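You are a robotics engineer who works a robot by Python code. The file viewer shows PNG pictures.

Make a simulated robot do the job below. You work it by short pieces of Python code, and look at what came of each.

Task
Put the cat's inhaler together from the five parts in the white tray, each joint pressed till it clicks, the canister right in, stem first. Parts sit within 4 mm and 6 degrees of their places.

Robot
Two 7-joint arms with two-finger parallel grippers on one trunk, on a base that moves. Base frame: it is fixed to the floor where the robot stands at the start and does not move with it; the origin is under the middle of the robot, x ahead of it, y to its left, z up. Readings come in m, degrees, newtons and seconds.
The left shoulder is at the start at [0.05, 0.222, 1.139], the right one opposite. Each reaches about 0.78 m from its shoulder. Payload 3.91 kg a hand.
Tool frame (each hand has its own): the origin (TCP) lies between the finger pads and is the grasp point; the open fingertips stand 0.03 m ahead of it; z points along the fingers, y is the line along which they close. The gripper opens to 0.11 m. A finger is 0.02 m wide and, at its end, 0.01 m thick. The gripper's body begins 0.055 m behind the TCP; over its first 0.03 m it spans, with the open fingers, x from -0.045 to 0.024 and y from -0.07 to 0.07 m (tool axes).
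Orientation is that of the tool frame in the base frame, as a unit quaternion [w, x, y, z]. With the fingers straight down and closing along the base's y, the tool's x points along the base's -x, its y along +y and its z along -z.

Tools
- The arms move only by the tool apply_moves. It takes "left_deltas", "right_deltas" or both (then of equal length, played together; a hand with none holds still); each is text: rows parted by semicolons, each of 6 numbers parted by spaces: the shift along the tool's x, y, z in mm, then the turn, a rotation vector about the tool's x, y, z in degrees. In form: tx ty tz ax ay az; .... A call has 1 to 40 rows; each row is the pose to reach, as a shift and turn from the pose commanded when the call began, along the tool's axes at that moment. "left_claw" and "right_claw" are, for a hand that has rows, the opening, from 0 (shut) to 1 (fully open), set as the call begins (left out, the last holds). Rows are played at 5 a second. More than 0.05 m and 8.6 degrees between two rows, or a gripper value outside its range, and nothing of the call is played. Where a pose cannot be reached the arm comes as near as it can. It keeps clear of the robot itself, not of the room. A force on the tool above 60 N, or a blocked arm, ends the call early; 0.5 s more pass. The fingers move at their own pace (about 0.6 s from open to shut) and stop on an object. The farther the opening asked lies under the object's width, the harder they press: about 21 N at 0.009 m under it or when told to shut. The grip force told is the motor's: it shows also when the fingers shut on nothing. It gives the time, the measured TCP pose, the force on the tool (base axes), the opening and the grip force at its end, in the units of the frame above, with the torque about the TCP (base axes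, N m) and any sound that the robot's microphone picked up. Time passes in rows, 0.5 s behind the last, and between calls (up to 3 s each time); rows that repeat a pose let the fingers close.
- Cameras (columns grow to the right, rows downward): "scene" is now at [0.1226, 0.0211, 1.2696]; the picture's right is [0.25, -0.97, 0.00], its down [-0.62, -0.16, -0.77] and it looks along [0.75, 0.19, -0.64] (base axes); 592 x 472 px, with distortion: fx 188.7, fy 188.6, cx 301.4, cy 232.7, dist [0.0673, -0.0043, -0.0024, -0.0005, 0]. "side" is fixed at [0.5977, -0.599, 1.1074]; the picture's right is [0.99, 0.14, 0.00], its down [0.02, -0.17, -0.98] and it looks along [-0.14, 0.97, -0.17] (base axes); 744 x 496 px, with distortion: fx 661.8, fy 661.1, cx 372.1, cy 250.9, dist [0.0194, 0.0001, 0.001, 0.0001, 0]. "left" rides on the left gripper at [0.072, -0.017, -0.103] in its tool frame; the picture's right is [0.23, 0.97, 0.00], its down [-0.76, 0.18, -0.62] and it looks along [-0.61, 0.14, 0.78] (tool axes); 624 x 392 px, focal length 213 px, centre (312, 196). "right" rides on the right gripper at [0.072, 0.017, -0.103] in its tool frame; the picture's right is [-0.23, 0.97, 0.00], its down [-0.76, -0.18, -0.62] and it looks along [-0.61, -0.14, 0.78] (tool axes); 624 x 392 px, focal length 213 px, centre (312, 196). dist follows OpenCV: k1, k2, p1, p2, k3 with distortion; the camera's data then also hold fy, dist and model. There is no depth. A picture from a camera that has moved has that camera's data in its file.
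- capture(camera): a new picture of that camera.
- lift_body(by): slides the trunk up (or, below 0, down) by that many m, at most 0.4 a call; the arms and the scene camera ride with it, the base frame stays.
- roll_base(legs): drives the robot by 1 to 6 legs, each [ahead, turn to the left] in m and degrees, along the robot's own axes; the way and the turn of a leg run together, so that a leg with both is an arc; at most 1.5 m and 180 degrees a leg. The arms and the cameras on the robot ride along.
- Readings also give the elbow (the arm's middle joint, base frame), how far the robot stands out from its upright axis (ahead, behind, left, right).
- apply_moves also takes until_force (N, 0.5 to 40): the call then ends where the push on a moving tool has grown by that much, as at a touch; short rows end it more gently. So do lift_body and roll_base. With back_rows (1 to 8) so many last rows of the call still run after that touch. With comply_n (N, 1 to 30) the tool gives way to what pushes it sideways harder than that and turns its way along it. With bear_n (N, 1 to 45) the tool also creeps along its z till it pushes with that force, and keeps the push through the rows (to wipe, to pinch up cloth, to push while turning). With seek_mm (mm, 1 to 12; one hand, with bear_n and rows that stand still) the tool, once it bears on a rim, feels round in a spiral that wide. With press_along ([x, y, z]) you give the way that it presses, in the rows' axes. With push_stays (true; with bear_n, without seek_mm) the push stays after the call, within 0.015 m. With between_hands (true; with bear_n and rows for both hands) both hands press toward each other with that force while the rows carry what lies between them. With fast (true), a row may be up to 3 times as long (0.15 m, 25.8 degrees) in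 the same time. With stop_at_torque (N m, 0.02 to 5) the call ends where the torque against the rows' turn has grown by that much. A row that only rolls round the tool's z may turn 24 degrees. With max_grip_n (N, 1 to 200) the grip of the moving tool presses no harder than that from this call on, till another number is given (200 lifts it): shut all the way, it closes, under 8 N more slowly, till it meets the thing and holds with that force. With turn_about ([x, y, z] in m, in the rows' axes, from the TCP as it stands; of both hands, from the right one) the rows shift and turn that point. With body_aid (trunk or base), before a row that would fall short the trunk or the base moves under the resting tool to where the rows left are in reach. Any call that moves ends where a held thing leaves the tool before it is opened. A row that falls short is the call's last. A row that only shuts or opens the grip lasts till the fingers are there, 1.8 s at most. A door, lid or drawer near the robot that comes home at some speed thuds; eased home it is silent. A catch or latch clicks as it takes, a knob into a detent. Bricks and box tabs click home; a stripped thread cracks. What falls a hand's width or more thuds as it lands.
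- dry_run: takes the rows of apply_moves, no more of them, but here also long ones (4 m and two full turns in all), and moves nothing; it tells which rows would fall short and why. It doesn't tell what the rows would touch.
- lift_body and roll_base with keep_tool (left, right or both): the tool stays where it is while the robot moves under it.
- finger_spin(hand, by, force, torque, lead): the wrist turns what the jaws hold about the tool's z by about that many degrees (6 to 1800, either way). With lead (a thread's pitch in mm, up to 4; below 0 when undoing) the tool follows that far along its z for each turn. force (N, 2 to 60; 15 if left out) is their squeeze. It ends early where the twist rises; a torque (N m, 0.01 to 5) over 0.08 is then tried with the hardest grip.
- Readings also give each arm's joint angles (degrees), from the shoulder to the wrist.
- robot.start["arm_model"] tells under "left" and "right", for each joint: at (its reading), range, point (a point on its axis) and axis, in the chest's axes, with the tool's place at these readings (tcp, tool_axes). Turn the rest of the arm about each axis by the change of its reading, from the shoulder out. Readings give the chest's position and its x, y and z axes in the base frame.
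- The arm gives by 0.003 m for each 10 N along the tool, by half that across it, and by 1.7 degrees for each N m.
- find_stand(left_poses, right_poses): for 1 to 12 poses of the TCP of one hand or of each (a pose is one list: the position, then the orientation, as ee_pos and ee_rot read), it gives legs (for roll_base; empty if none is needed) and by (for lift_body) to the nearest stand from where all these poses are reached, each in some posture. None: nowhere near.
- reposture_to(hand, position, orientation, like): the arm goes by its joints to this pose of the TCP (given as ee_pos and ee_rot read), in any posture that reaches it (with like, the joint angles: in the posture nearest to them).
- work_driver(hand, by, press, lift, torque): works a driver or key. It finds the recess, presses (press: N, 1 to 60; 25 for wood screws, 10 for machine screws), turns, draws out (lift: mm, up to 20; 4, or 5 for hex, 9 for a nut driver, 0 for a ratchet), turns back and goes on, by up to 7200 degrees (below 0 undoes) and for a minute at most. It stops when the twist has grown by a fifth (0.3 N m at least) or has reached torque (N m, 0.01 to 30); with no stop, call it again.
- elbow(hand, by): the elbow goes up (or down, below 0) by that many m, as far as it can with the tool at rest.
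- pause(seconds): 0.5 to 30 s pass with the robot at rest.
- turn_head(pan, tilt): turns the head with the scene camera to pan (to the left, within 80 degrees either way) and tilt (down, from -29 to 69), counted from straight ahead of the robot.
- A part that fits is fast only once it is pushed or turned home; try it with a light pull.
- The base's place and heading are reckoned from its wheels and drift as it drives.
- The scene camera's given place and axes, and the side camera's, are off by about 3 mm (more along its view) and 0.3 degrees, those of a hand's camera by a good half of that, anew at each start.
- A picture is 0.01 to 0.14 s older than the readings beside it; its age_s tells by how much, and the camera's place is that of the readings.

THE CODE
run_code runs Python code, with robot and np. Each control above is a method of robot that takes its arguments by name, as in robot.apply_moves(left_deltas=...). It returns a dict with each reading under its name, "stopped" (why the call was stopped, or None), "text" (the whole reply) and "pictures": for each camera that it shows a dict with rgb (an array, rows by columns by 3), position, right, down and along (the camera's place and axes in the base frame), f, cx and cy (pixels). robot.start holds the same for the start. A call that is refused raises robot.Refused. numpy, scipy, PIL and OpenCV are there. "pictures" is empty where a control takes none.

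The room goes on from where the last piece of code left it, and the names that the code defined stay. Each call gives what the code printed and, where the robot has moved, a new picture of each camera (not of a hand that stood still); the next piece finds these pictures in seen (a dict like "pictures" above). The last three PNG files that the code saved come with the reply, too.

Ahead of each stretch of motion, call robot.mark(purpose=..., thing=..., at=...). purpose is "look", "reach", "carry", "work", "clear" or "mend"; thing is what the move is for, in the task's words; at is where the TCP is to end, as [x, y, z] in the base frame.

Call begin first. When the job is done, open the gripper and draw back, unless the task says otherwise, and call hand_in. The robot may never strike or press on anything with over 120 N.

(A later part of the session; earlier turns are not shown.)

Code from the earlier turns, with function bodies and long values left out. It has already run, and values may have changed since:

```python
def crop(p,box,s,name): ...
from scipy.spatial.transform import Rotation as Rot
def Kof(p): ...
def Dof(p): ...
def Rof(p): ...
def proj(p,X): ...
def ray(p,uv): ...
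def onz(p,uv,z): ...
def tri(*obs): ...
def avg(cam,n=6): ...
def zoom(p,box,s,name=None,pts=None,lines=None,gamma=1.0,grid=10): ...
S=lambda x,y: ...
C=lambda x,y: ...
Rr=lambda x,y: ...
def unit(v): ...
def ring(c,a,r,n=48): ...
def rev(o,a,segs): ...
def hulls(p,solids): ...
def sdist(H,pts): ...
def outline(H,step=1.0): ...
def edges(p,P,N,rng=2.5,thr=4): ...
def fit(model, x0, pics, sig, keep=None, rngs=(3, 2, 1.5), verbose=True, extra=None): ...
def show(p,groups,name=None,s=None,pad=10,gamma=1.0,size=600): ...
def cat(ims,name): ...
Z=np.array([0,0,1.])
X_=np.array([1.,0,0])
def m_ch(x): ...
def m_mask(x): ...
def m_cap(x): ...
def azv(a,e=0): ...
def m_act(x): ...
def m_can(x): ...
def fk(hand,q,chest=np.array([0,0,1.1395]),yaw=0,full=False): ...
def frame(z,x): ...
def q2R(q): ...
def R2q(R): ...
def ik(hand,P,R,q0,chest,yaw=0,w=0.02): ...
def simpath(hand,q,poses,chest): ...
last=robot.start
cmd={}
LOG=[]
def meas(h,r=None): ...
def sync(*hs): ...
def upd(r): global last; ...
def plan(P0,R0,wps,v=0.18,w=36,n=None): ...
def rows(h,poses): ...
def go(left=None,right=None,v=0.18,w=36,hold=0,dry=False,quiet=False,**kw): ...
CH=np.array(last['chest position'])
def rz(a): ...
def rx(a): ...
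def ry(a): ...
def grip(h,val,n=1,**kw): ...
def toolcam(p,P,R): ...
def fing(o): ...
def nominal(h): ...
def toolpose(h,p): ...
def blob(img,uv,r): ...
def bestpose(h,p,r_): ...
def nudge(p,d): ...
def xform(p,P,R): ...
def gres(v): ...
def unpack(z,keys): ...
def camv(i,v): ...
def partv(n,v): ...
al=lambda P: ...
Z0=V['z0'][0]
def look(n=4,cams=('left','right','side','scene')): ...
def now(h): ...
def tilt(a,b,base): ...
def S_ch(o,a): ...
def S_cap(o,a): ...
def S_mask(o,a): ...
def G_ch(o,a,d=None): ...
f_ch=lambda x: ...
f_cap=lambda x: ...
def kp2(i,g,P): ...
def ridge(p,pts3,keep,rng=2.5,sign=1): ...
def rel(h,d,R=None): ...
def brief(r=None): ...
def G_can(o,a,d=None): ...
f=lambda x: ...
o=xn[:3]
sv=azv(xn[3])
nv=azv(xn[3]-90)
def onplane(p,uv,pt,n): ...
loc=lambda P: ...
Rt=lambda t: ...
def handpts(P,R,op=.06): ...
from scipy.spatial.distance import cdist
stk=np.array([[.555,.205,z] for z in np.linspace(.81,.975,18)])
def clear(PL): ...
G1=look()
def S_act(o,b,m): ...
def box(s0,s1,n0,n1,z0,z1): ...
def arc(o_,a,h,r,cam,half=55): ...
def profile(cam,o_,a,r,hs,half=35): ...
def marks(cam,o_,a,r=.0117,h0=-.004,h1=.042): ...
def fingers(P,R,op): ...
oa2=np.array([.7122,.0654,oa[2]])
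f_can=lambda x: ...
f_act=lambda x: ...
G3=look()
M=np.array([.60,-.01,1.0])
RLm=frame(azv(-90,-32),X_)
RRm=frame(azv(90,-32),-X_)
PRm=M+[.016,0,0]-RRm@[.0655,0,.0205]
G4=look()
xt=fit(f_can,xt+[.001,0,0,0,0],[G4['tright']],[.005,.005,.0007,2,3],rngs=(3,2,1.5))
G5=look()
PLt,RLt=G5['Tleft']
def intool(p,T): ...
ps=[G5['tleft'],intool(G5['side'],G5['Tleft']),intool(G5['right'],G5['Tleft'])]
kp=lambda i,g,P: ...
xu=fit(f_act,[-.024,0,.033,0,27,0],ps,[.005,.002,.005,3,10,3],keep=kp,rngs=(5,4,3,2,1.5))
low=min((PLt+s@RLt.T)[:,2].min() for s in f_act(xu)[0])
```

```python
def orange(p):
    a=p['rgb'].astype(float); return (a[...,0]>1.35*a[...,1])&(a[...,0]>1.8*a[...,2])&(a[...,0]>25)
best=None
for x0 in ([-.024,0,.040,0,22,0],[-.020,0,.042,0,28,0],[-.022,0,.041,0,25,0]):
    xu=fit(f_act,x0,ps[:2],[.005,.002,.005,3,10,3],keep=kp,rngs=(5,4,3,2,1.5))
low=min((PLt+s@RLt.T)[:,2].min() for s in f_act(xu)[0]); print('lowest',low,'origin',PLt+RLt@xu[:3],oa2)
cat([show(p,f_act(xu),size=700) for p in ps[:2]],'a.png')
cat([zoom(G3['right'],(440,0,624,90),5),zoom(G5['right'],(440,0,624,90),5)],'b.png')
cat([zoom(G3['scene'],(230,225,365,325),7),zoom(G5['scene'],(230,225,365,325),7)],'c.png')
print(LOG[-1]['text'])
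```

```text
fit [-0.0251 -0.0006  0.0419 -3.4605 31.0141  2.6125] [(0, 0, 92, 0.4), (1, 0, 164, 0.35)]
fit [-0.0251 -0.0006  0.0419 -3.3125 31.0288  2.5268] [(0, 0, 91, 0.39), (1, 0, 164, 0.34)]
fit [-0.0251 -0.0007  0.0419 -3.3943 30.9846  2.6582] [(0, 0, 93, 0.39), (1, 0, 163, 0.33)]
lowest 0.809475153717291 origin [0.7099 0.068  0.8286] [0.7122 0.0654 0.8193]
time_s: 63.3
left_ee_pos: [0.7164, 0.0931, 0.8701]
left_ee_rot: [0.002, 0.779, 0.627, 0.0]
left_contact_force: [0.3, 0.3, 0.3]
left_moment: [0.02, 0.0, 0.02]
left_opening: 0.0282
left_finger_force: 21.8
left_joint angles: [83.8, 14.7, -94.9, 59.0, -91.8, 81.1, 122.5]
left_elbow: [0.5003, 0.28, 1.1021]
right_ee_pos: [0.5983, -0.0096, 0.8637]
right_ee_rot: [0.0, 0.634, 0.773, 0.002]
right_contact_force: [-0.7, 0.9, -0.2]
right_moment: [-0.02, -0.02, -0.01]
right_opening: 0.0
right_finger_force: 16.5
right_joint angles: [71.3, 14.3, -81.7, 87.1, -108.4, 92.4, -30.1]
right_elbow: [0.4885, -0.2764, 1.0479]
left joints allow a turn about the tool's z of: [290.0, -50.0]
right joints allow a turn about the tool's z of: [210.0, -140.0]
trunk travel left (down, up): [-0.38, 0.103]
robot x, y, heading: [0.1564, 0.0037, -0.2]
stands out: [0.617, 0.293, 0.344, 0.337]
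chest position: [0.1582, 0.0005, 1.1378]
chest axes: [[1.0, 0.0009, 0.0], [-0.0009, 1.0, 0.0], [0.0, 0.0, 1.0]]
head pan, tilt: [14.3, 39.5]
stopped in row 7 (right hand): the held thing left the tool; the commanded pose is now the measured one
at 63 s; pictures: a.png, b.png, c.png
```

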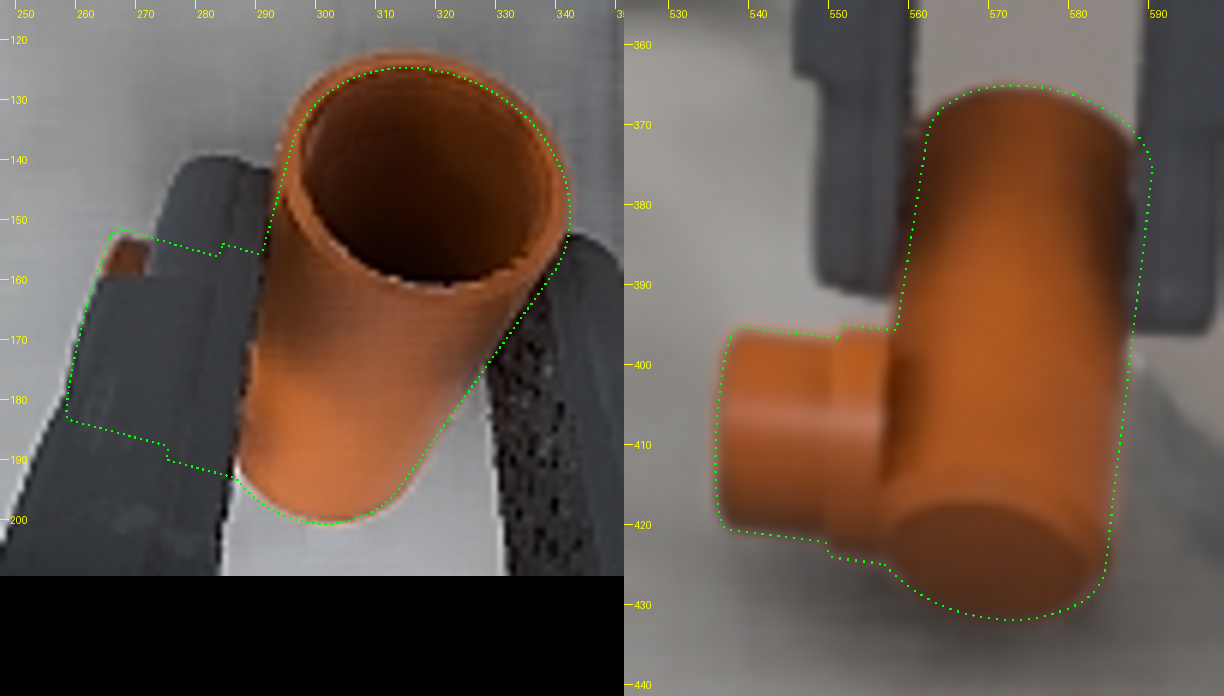

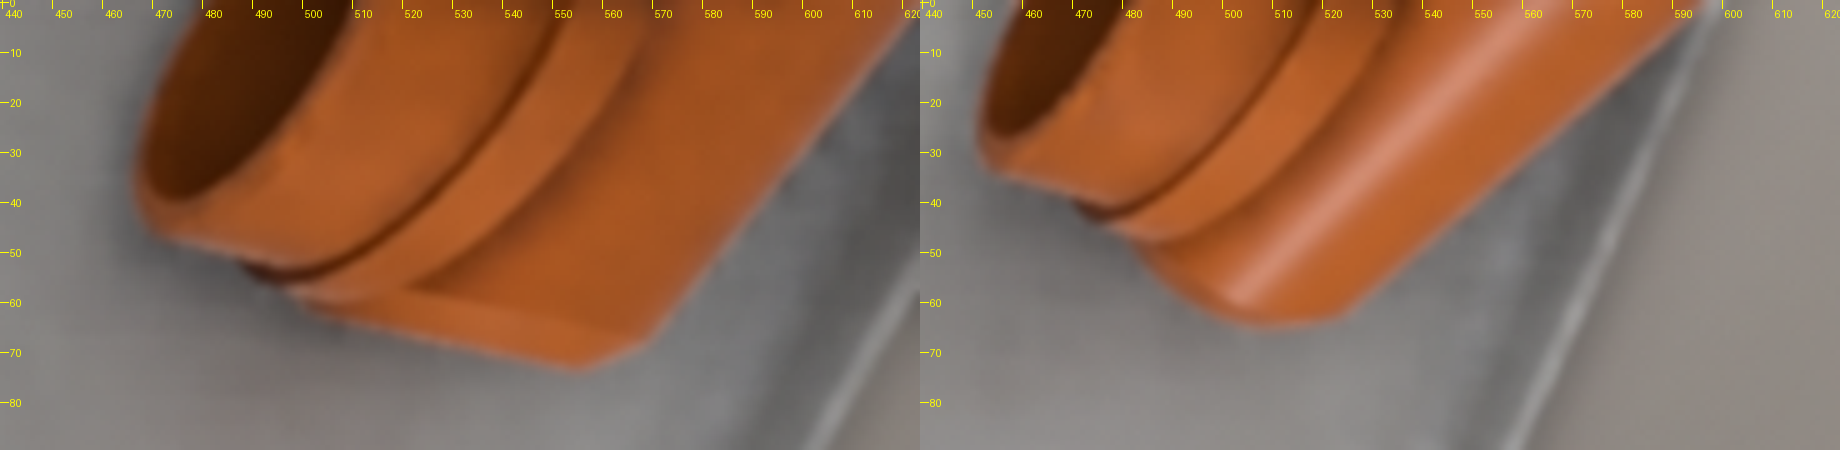

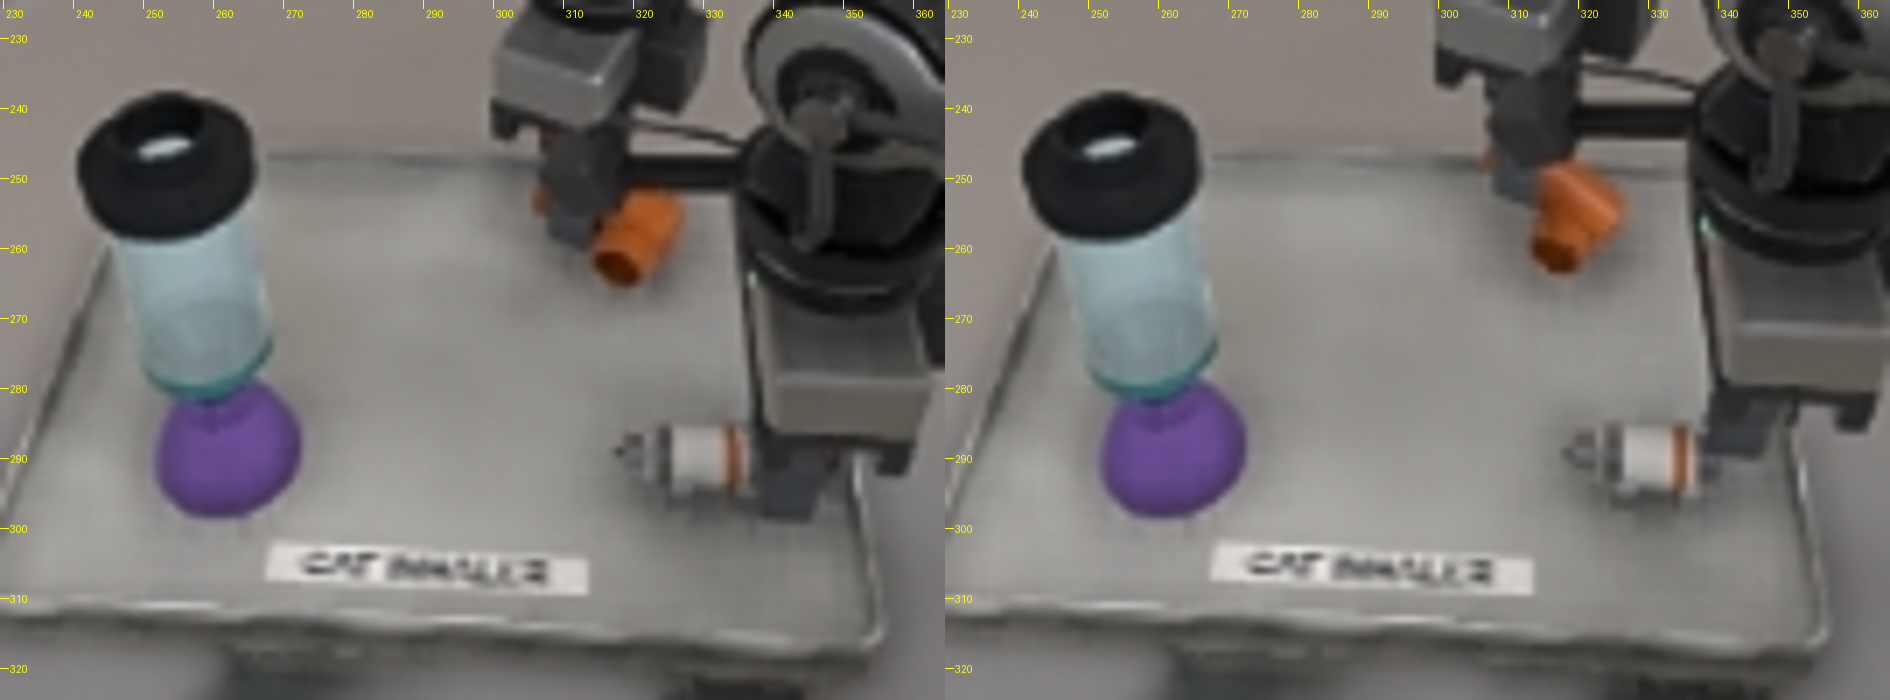

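```python
cmd['left']=G5['Tleft']; cmd['right']=G5['Tright']
xu=np.array([-.0251,0,.0415,0,31,0])
RB=frame(azv(101,-45),azv(101,45)); cornerB=o+sv*.020-nv*.0003-Z*.0068; PB_=cornerB-RB@[-.0098,0,.0297]
wpR=[(PB_+[0,0,.024],RB)]
Oa=np.array([.69,.09,Z0+.0152])
RLs=frame(azv(-90,-31),Z); PLs=Oa-RLs@xu[:3]; print(PLs)
Rl=lambda t:rz(-168.2*t)@frame(azv(78.2,-90+59*t*t),azv(78.2,59*t*t))
Ol=lambda t,dz:(1-t)*np.array([.71,.068,.829])+t*Oa+[0,.02*np.sin(np.pi*t),dz]
wpL=[(Ol(t,dz)-Rl(t)@xu[:3],Rl(t)) for t,dz in ((.15,.012),(.3,.018),(.45,.02),(.6,.02),(.75,.02),(.9,.016),(1,.008))]
simpath('left',last['left_joint angles'],[('w',*x) for x in wpL],CH)
q=simpath('right',last['right_joint angles'],[('w',*x) for x in wpR],CH)
PL=go(left=wpL,right=wpR,dry=True); clear(PL)
cs=np.array([-.005,0,.025])
for a,sg in ((45,1),(70,1),(100,-1)):
    Rf=frame(azv(a,-45),-Z); print(a,sg)
    simpath('right',q,[('w',np.array([.595+.095*t,.0+.09*t*t,.88+.05*t])-(frame(azv(101+(a-101)*t,-45),Z)@rz(-180*sg*t))@cs,frame(azv(101+(a-101)*t,-45),Z)@rz(-180*sg*t)) for t in (.33,.66,1)],CH)
```

```text
[0.69   0.1126 0.863 ]
left w [ 86.  15. -97.  58. -91.  81.  97.] err 0.0 elbow [0.5  0.28 1.12]
left w [ 87.  16. -98.  63. -94.  80.  76.] err 0.0 elbow [0.5  0.29 1.12]
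left w [  88.   21.  -99.   75. -100.   74.   58.] err 0.0 elbow [0.49 0.31 1.12]
left w [  85.   30.  -97.   87. -107.   64.   39.] err 0.0 elbow [0.47 0.35 1.12]
left w [  78.   40.  -90.   94. -105.   50.    9.] err 0.0 elbow [0.44 0.4  1.09]
left w [ 64.  43. -76.  85. -75.  47. -48.] err 0.0 elbow [0.42 0.41 1.04]
left w [ 57.  36. -65.  66. -57.  65. -82.] err 0.0 elbow [0.43 0.38 1.01]
right w [ 59.  30. -73.  88. -80.  61. -56.] err 0.0 elbow [ 0.44 -0.35  1.01]
29 rows: every row is in reach
hands [0.034 0.037 0.037 0.041 0.047 0.054 0.051 0.05  0.049 0.048 0.044 0.037 0.032 0.029 0.022 0.018 0.023 0.028 0.035 0.051 0.052 0.051 0.05  0.048 0.047 0.048
 0.049 0.05  0.05 ]
left stack [0.098 0.099 0.1   0.103 0.104 0.101 0.099 0.097 0.096 0.095 0.094 0.094 0.093 0.09  0.083 0.076 0.069 0.059 0.048 0.037 0.031 0.027 0.027 0.026 0.024 0.028
 0.036 0.041 0.042] low 0.841
right stack [0.091 0.092 0.092 0.094 0.096 0.098 0.1   0.103 0.107 0.111 0.115 0.12  0.125 0.129 0.134 0.139 0.144 0.149 0.154 0.159 0.158 0.157 0.157 0.156 0.155 0.155
 0.154 0.154 0.154] low 0.832
45 1
right w [ 64.  35. -73.  98. -90.  54. -88.] err 0.0 elbow [ 0.44 -0.38  1.03]
right w [  72.   31.  -82.  100. -109.   47. -113.] err 0.0 elbow [ 0.46 -0.36  1.06]
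right w [  89.   17. -100.   94. -125.   45. -132.] err 0.0 elbow [ 0.5  -0.29  1.13]
70 1
right w [  64.   33.  -71.   93.  -83.   59. -102.] err 0.0 elbow [ 0.45 -0.37  1.03]
right w [  68.   28.  -73.   90.  -90.   54. -146.] err 0.0 elbow [ 0.46 -0.35  1.04]
right w [  82.   20.  -91.   83.  -90.   41. -172.] err 0.0611 elbow [ 0.49 -0.3   1.1 ]
100 -1
right w [ 69.  29. -75.  82. -72.  64.   1.] err 0.0 elbow [ 0.46 -0.35  1.05]
right w [ 75.  22. -80.  71. -66.  64.  57.] err 0.0 elbow [ 0.48 -0.31  1.07]
right w [ 81.  10. -85.  56. -59.  64. 115.] err 0.0 elbow [ 0.5  -0.25  1.09]
at 63 s; pictures: scene, side
```

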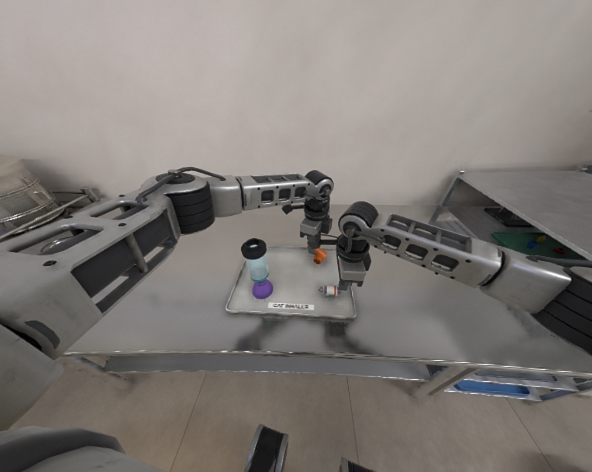

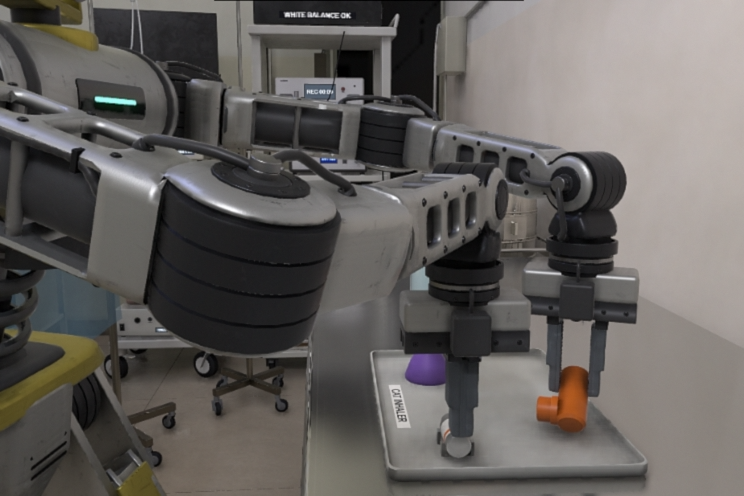

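```python
def Rl2(yaw,pit): return rz(yaw)@frame(azv(78.2,-90+pit),azv(78.2,pit))
Oa=np.array([.695,.085,Z0+.0152])
wpL=[(np.array(O)-Rl2(y,p_)@xu[:3],Rl2(y,p_)) for O,y,p_ in (([.71,.07,.845],-25,0),([.695,.085,.85],-75,0),([.695,.10,.85],-125,4),([.697,.095,.85],-155,22),([.696,.088,.842],-166,42),(Oa+[0,0,.008],-168.2,59))]
def armclear(h,poses):
    q=last[h+'_joint angles']; out=[]
    for P,R in poses:
        q,e,el=ik(h,P,R,q,CH); w_=P-R[:,2]*.19; el=el-[0,0,.04]
        out.append(cdist(np.linspace(el,w_,30),stk).min()-.028-.045)
    print(h,'forearm-stack',np.round(out,3),q.round())
def go2(W,v=.18,w=36,dry=False,**kw):
    PL={h:plan(*cmd[h],x,v,w) for h,x in W.items()}; n=max(len(p) for p in PL.values())
    PL={h:p+[p[-1]]*(n-len(p)) for h,p in PL.items()}
    args={h+'_deltas':rows(h,p) for h,p in PL.items()}
    if dry: print(n,'rows:',robot.dry_run(**args)['text']); return PL
    r=upd(robot.apply_moves(**args,**kw))
    for h in W:
        if r['stopped']: cmd[h]=now(h)
        else: cmd[h]=PL[h][-1]
        P,R=now(h); print(h,'meas-aim mm',((P-PL[h][-1][0])*1000).round(1),'deg',Rot.from_matrix(R@PL[h][-1][1].T).as_rotvec(degrees=True).round(2))
    return r
PL=go2({'left':wpL,'right':wpR},dry=True); clear(PL); armclear('left',PL['left'])
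print('actuator lowest',np.round([min((P+s@R.T)[:,2].min() for s in f_act(xu)[0]) for P,R in PL['left']],3))
```

```text
31 rows: every row is in reach
hands [0.035 0.035 0.037 0.049 0.06  0.062 0.066 0.069 0.071 0.064 0.057 0.051 0.047 0.046 0.046 0.043 0.044 0.046 0.046 0.043 0.047 0.05  0.048 0.047 0.046 0.046
 0.046 0.047 0.047 0.048 0.048]
left stack [0.099 0.1   0.104 0.109 0.111 0.109 0.108 0.107 0.109 0.111 0.115 0.12  0.125 0.123 0.122 0.121 0.121 0.12  0.113 0.106 0.098 0.092 0.081 0.068 0.058 0.051
 0.047 0.046 0.046 0.047 0.047] low 0.841
right stack [0.092 0.097 0.106 0.118 0.132 0.146 0.159 0.156 0.155 0.154 0.154 0.154 0.154 0.154 0.154 0.154 0.154 0.154 0.154 0.154 0.154 0.154 0.154 0.154 0.154 0.154
 0.154 0.154 0.154 0.154 0.154] low 0.832
left forearm-stack [0.019 0.02  0.023 0.026 0.028 0.029 0.03  0.031 0.031 0.032 0.033 0.033 0.034 0.034 0.035 0.035 0.036 0.036 0.036 0.036 0.035 0.034 0.033 0.031 0.029 0.028
 0.029 0.031 0.036 0.039 0.04 ] [ 59.  35. -67.  64. -55.  64. -83.]
actuator lowest [0.811 0.813 0.817 0.821 0.824 0.826 0.827 0.828 0.829 0.829 0.83  0.831 0.831 0.831 0.831 0.831 0.831 0.831 0.83  0.83  0.83  0.83  0.83  0.829 0.827 0.825
 0.822 0.819 0.815 0.814 0.813]
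at 63 s; pictures: scene, side
```

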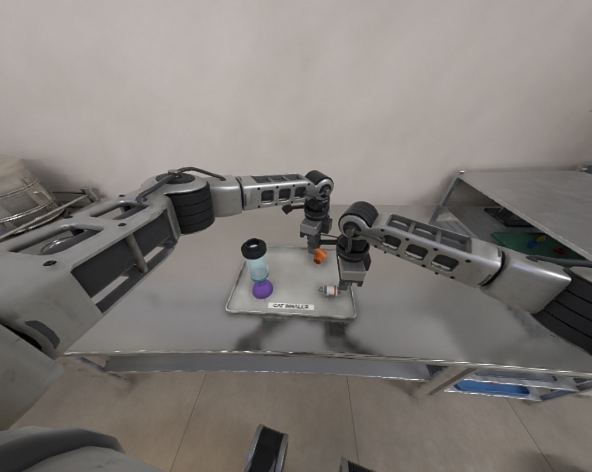

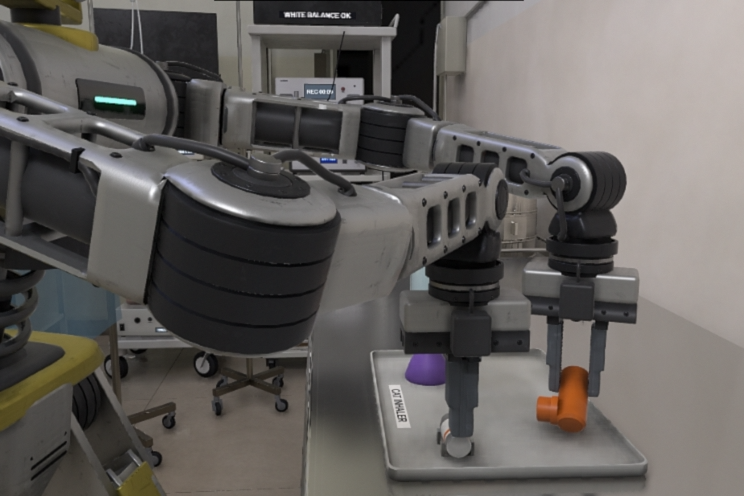

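```python
robot.mark(purpose='mend',thing='canister, gripped anew at its middle',at=PB_.tolist())
r=go2({'left':wpL[:2],'right':wpR},right_claw=.029/.11); brief()
H1=look(); print(last['left_elbow'])
cat([zoom(G5['left'],(250,105,365,235),6),zoom(H1['left'],(250,105,365,235),6)],'a.png')
o2=o-sv*.0018
chocks=[[box(a-.0018,a+.0052,s*.0122,s*.0156,-.013,0)] for a in (.0063,.0305) for s in (-1,1)]
cat([show(H1['right'],G_can(o2,sv)[:1]+chocks,size=700,pad=25),show(H1['side'],fingers(*H1['Tright'],.029),size=700,pad=30)],'b.png')
```

```text
left meas-aim mm [0.1 0.4 0.6] deg [-0.03  0.13 -0.01]
right meas-aim mm [ 0.3  1.4 -0.9] deg [-0.37 -0.09 -0.21]
time_s: 66.4
left_ee_pos: [0.7205, 0.0871, 0.8925]
left_contact_force: [0.0, 0.8, 0.6]
left_moment: [-0.01, -0.03, -0.02]
left_opening: 0.0282
left_finger_force: 21.2
right_ee_pos: [0.5966, 0.0042, 0.8623]
right_contact_force: [0.0, -0.1, 0.4]
right_moment: [-0.01, -0.02, -0.02]
right_opening: 0.0288
right_finger_force: 0.1
[0.5018, 0.2729, 1.1139]
at 66 s; pictures: scene, right, left, side, a.png, b.png
```

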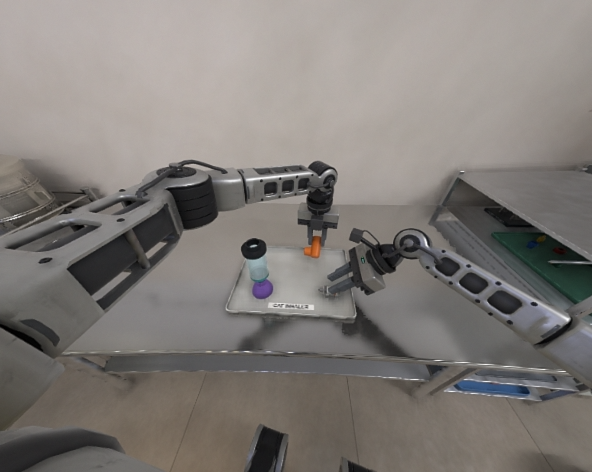

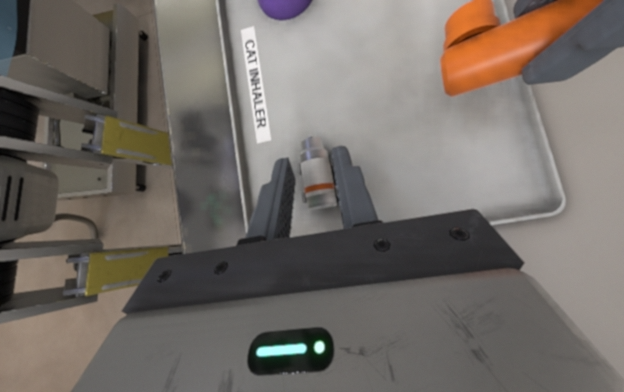

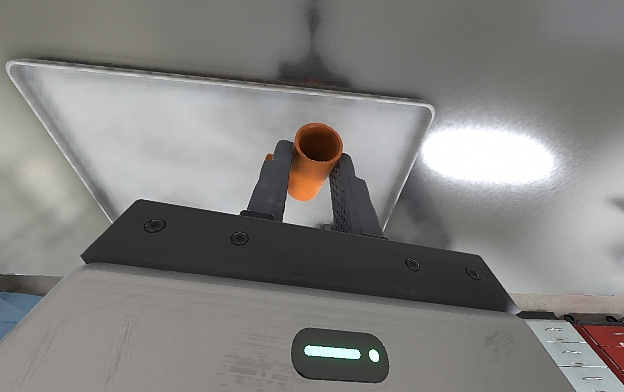

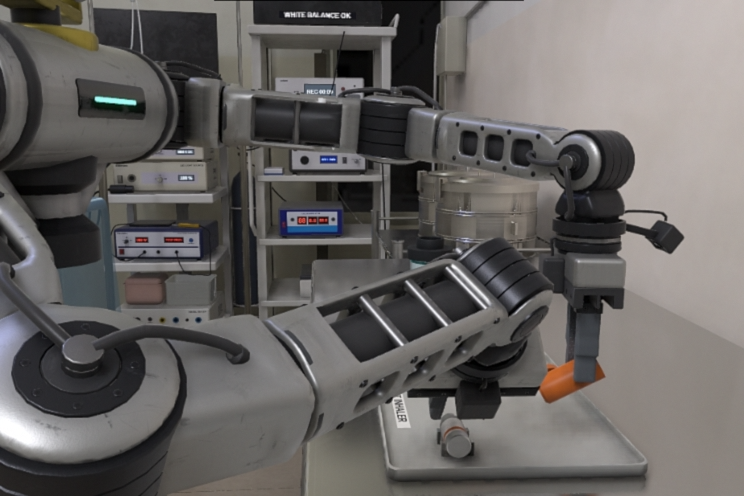

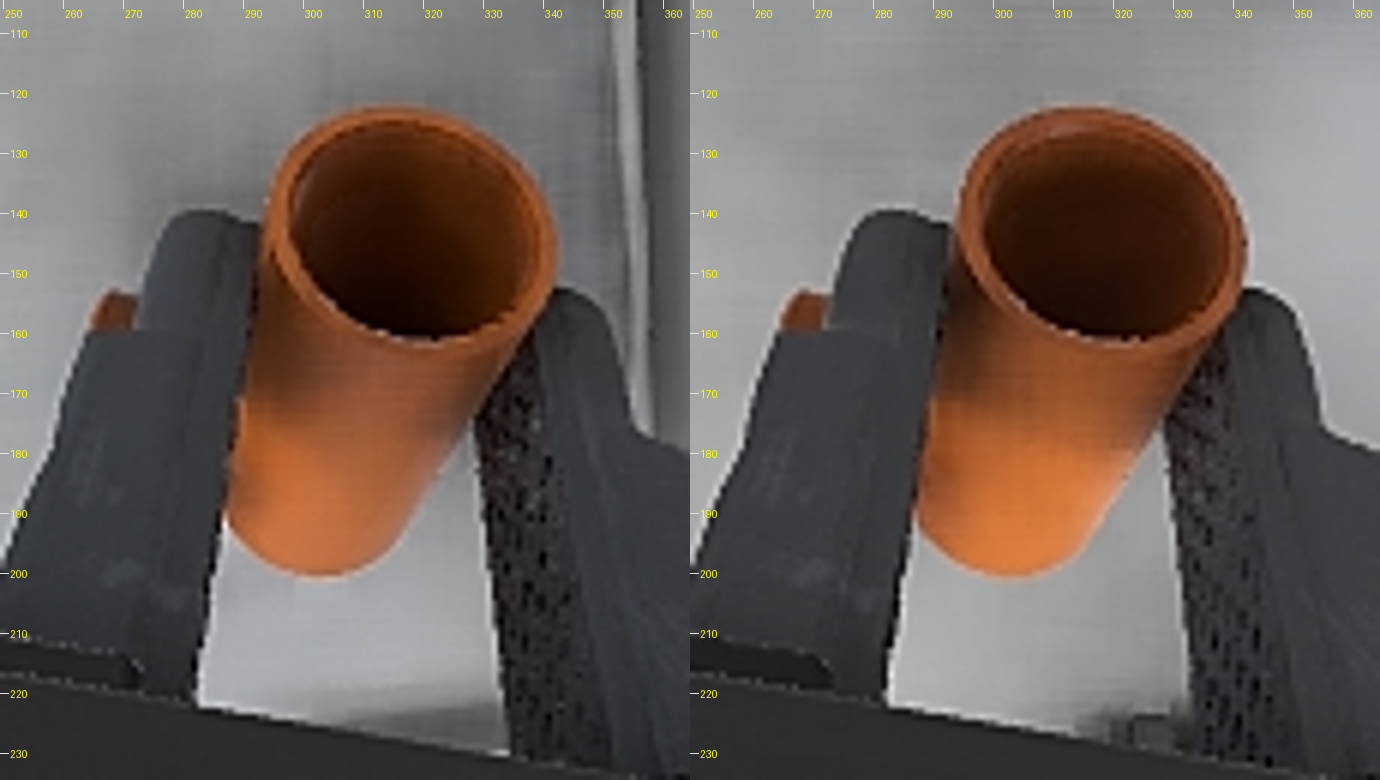

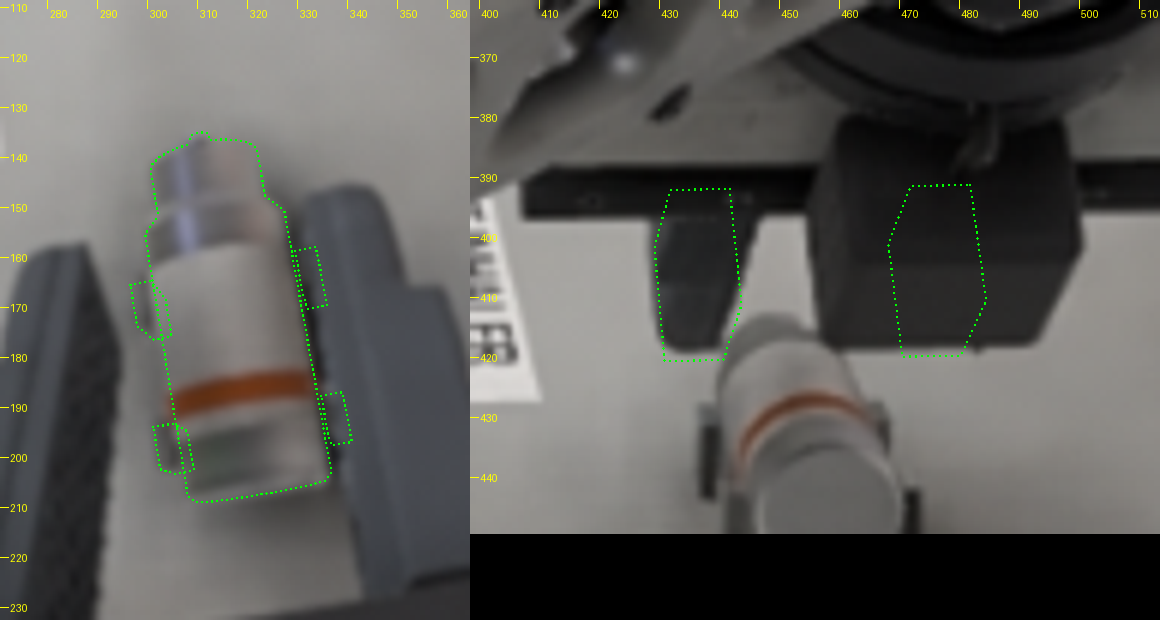

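```python
ps=[H1['tleft'],intool(H1['side'],H1['Tleft']),intool(H1['right'],H1['Tleft'])]
kp=lambda i,g,P:[(P[:,1]<140)|((P[:,1]>185)&(P[:,0]>290)),(P[:,0]<572)&(P[:,1]>394)|(P[:,0]<572)&(P[:,1]<378)|(P[:,0]>600)|(P[:,0]>555)&(P[:,1]>385),P[:,0]<495][i]
xu1=fit(f_act,xu,ps,[.005,.002,.005,3,10,1],keep=kp,rngs=(2,1.5,1.2))
eR=H1['Tright'][0]-cmd['right'][0]; print(eR,marks(H1['right'],o,sv))
r=go2({'left':wpL[2:],'right':[(PB_-eR+[0,0,.008],RB)]},v=.05); brief()
H2=look(); print(last['left_elbow'],last['left_joint angles'])
print('corner',loc(H2['Tright'][0]+H2['Tright'][1]@[-.0098,0,.0297]),marks(H2['right'],o,sv))
cat([show(H2['right'],G_can(o2,sv)[:1]+chocks,size=700,pad=25),show(H2['side'],fingers(*H2['Tright'],.029),size=700,pad=30)],'a.png')
show(H2['left'],fingers(*H2['Tright'],.029)+chocks,'b.png',size=1000,pad=20)
```

```text
fit [-0.0256  0.0004  0.0429 -5.4797 30.9353  0.6365] [(0, 0, 90, 0.24), (1, 0, 92, 0.54), (2, 0, 130, 0.13)]
[ 0.0004  0.0013 -0.0008] [(np.float64(-2.9), np.float64(1.9)), (np.float64(-1.2), np.float64(-1.5)), (np.float64(7.3), np.float64(1.7)), (np.float64(11.0), np.float64(-3.6)), (np.float64(15.2), np.float64(4.0)), (np.float64(35.6), np.float64(-3.0))]
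left meas-aim mm [1.8 0.8 0.4] deg [-0.19  0.28  0.18]
right meas-aim mm [ 0.7  0.5 -1.4] deg [-0.42 -0.04 -0.21]
time_s: 71.0
left_ee_pos: [0.6971, 0.1086, 0.8714]
left_contact_force: [-0.4, 0.3, 0.0]
left_moment: [0.02, 0.0, 0.0]
left_opening: 0.0282
left_finger_force: 21.4
right_ee_pos: [0.5969, 0.0022, 0.8467]
right_contact_force: [-1.0, 0.8, 0.3]
right_moment: [-0.03, 0.01, -0.01]
right_opening: 0.0288
right_finger_force: 0.0
[0.4322, 0.3788, 1.0121] [58.3, 34.3, -65.2, 63.6, -56.6, 65.1, -82.2]
corner [18.5 -0.1  1. ] [(np.float64(-3.3), np.float64(1.8)), (np.float64(-1.4), np.float64(-1.3)), (np.float64(7.5), np.float64(2.0)), (np.float64(10.8), np.float64(-4.2)), (np.float64(15.0), np.float64(4.4)), (np.float64(35.3), np.float64(-3.5))]
at 71 s; pictures: scene, right, left, side, a.png, b.png
```

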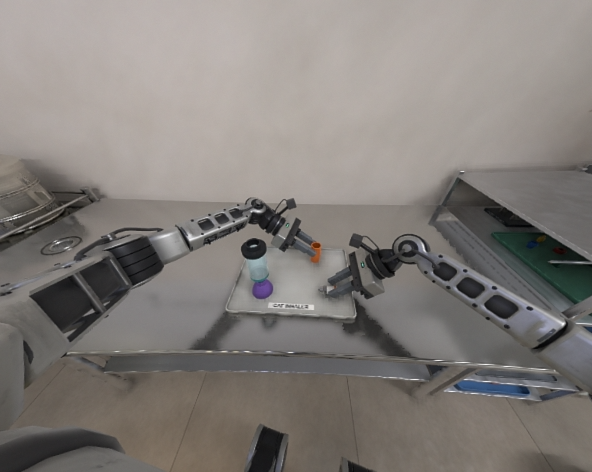

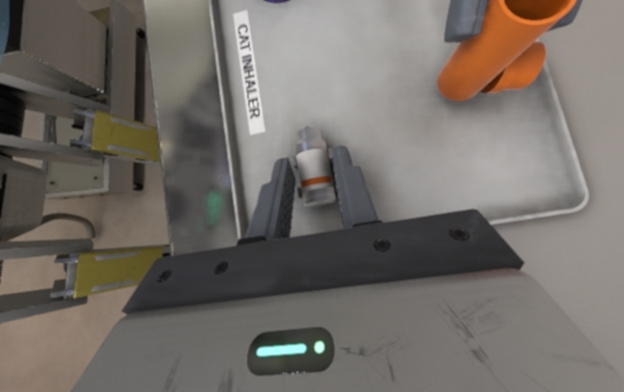

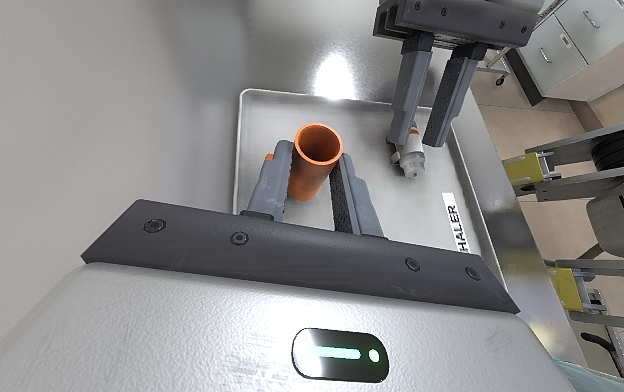

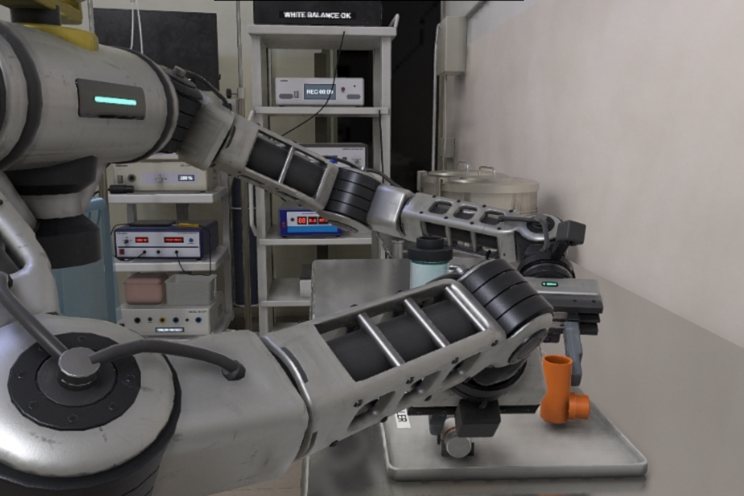

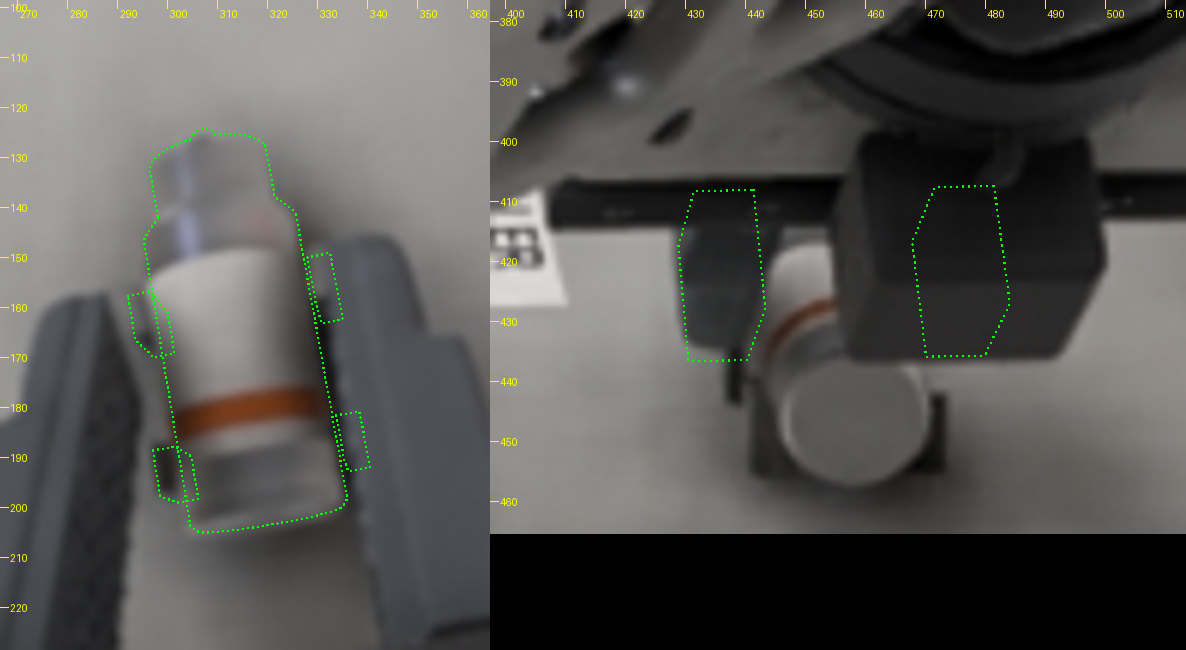

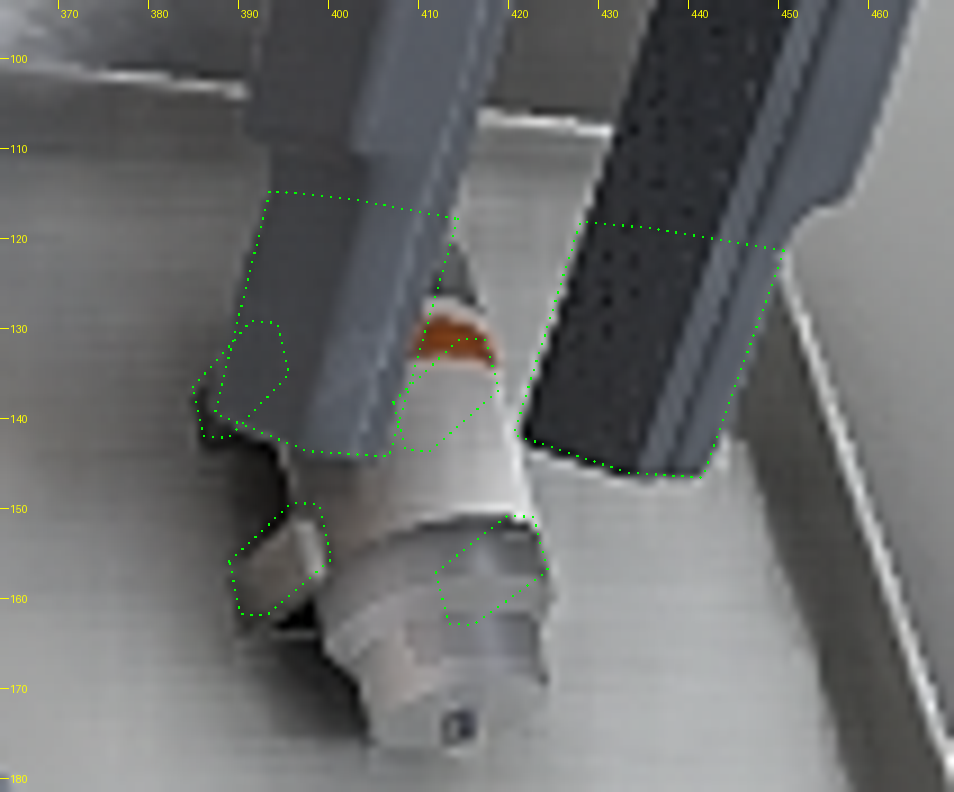

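```python
ps=[H2['tleft'],intool(H2['side'],H2['Tleft']),intool(H2['right'],H2['Tleft'])]
kp=lambda i,g,P:[(P[:,1]<140)|((P[:,1]>185)&(P[:,0]>290)),(P[:,0]>548)|(P[:,1]>412),(P[:,1]>42)][i]
xu1=fit(f_act,xu1,ps,[.005,.002,.005,3,10,1],keep=kp,rngs=(2,1.5,1.2))
P,R=H2['Tleft']; Ra=R@Rot.from_rotvec(xu1[3:],degrees=True).as_matrix(); Ow=P+R@xu1[:3]; print('axis',Ra[:,0],'origin',Ow,'heel gap',Ow[2]-.0152-Z0)
dz=Ow[2]-.0152-Z0
r=go2({'left':[rel('left',[0,0,-dz+.0005])],'right':[rel('right',sv*.0018-Z*.008-nv*.0003)]},v=.01,until_force=2.5); brief()
H3=look()
print('corner',loc(H3['Tright'][0]+H3['Tright'][1]@[-.0098,0,.0297]),marks(H3['right'],o,sv))
cat([show(H3['left'],fingers(*H3['Tright'],.029),size=700,pad=30),zoom(H3['side'],(525,345,605,445),7)],'a.png')
```

```text
fit [-0.024   0.0009  0.0438 -1.0327 34.4879 -1.2251] [(0, 0, 74, 0.31), (1, 0, 131, 0.45), (2, 0, 182, 0.19)]
axis [0.0308 0.0647 0.9974] origin [0.6953 0.0831 0.8284] heel gap 0.008286707196305976
left meas-aim mm [-0.   0.   0.5] deg [-0.2   0.35  0.11]
right meas-aim mm [-0.1  0.6  0.1] deg [-0.39 -0.11 -0.22]
time_s: 73.0
left_ee_pos: [0.6954, 0.1077, 0.8646]
left_contact_force: [-0.5, -0.2, 0.6]
left_moment: [-0.06, -0.01, -0.02]
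left_opening: 0.0282
left_finger_force: 21.3
right_ee_pos: [0.595, 0.0044, 0.8405]
right_contact_force: [0.2, -0.5, 0.3]
right_moment: [-0.02, -0.03, -0.02]
right_opening: 0.0288
right_finger_force: 0.1
corner [20.5 -1.  -5.9] [(np.float64(-3.3), np.float64(2.4)), (np.float64(-1.0), np.float64(-1.5)), (np.float64(7.5), np.float64(2.5)), (np.float64(10.9), np.float64(-4.5)), (np.float64(15.2), np.float64(5.1)), (np.float64(35.3), np.float64(-3.8))]
at 73 s; pictures: scene, right, left, side, a.png
```

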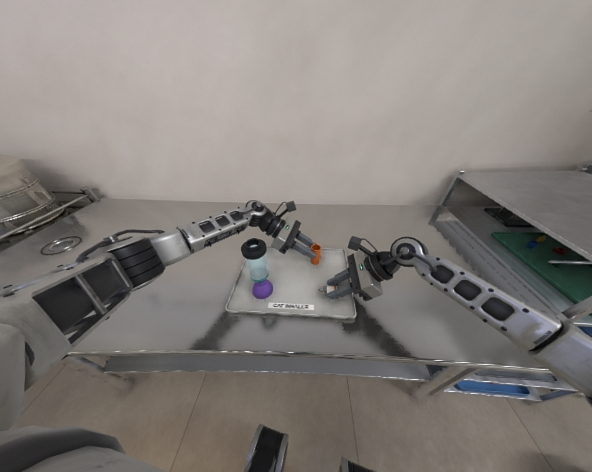

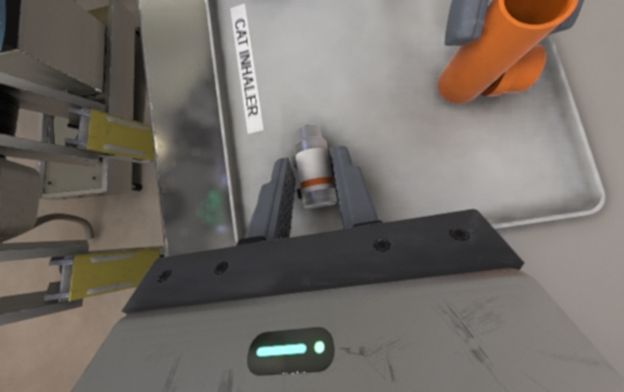

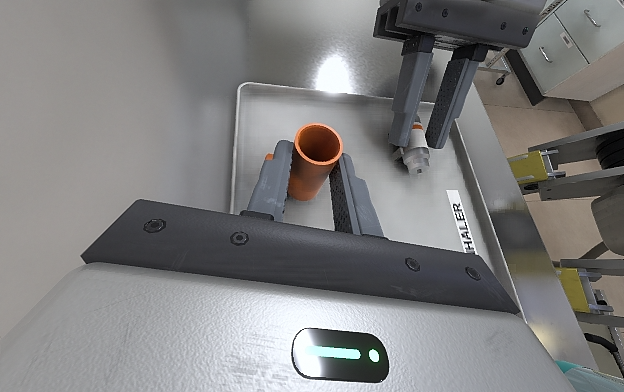

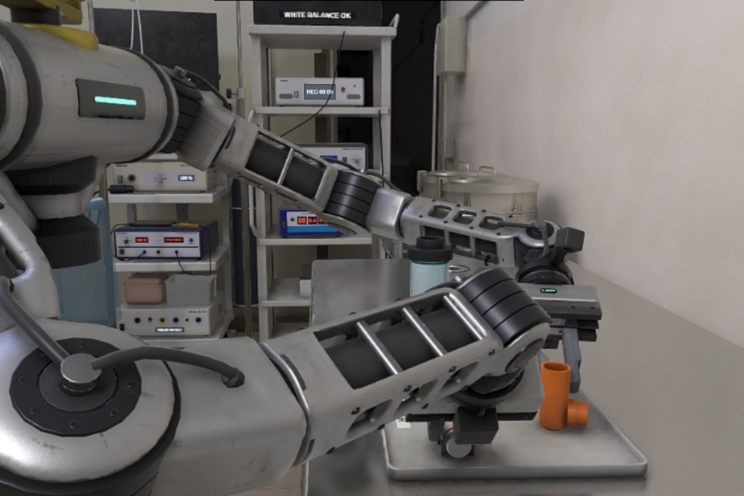

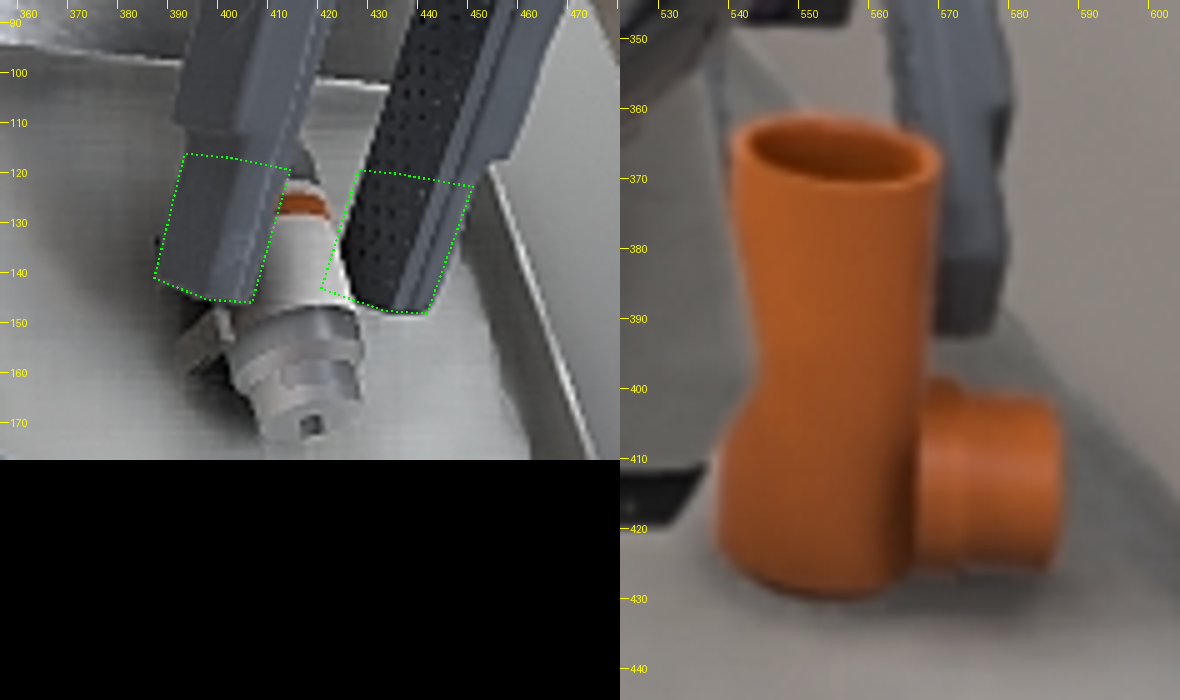

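```python
r=go(right=[rel('right',-Z*.0008)],v=.01,hold=4,right_claw=0,quiet=True); brief()
H4=look(2)
if .020<last['right_opening']<.025:
    robot.mark(purpose='carry',thing='canister, stem first, to the actuator',at=[.69,.07,.93])
    r=go(right=[rel('right',Z*.007)],v=.008,until_force=6,quiet=True); brief()
H5=look(2)
print('corner',loc(H4['Tright'][0]+H4['Tright'][1]@[-.0098,0,.0297]),loc(H5['Tright'][0]+H5['Tright'][1]@[-.0098,0,.0297]))
cat([zoom(H4['right'],(265,110,365,220),7),zoom(H5['right'],(265,110,365,220),7)],'a.png')
cat([zoom(H4['left'],(370,100,470,190),7),zoom(H5['left'],(370,100,470,190),7)],'b.png')
```

```text
right meas-aim mm [-0.6  1.3  1. ] deg [ 0.11  0.06 -0.09] stopped None
time_s: 74.5
left_ee_pos: [0.6954, 0.1078, 0.8646]
left_contact_force: [-0.1, -0.8, 0.8]
left_mean force: [0.05, -0.34, 0.9]
left_moment: [-0.04, -0.01, 0.03]
left_opening: 0.0282
left_finger_force: 20.7
right_ee_pos: [0.595, 0.0044, 0.8403]
right_contact_force: [0.4, 0.2, 2.4]
right_mean force: [0.15, -0.13, 2.35]
right_moment: [0.06, -0.02, -0.02]
right_opening: 0.0219
right_finger_force: 20.9
right meas-aim mm [-0.4  0.6 -1.5] deg [ 0.04 -0.02 -0.12] stopped None
time_s: 76.6
left_ee_pos: [0.6954, 0.1079, 0.8647]
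left_contact_force: [0.0, 0.4, 1.5]
left_moment: [-0.02, -0.02, 0.02]
left_opening: 0.0282
left_finger_force: 21.5
right_ee_pos: [0.5952, 0.0037, 0.8448]
right_contact_force: [-0.1, -0.2, 0.1]
right_moment: [-0.04, 0.01, -0.03]
right_opening: 0.0219
right_finger_force: 21.1
corner [21.3 -1.1 -5.8] [21.1 -1.2 -0.6]
at 77 s; pictures: scene, right, side, a.png, b.png
```

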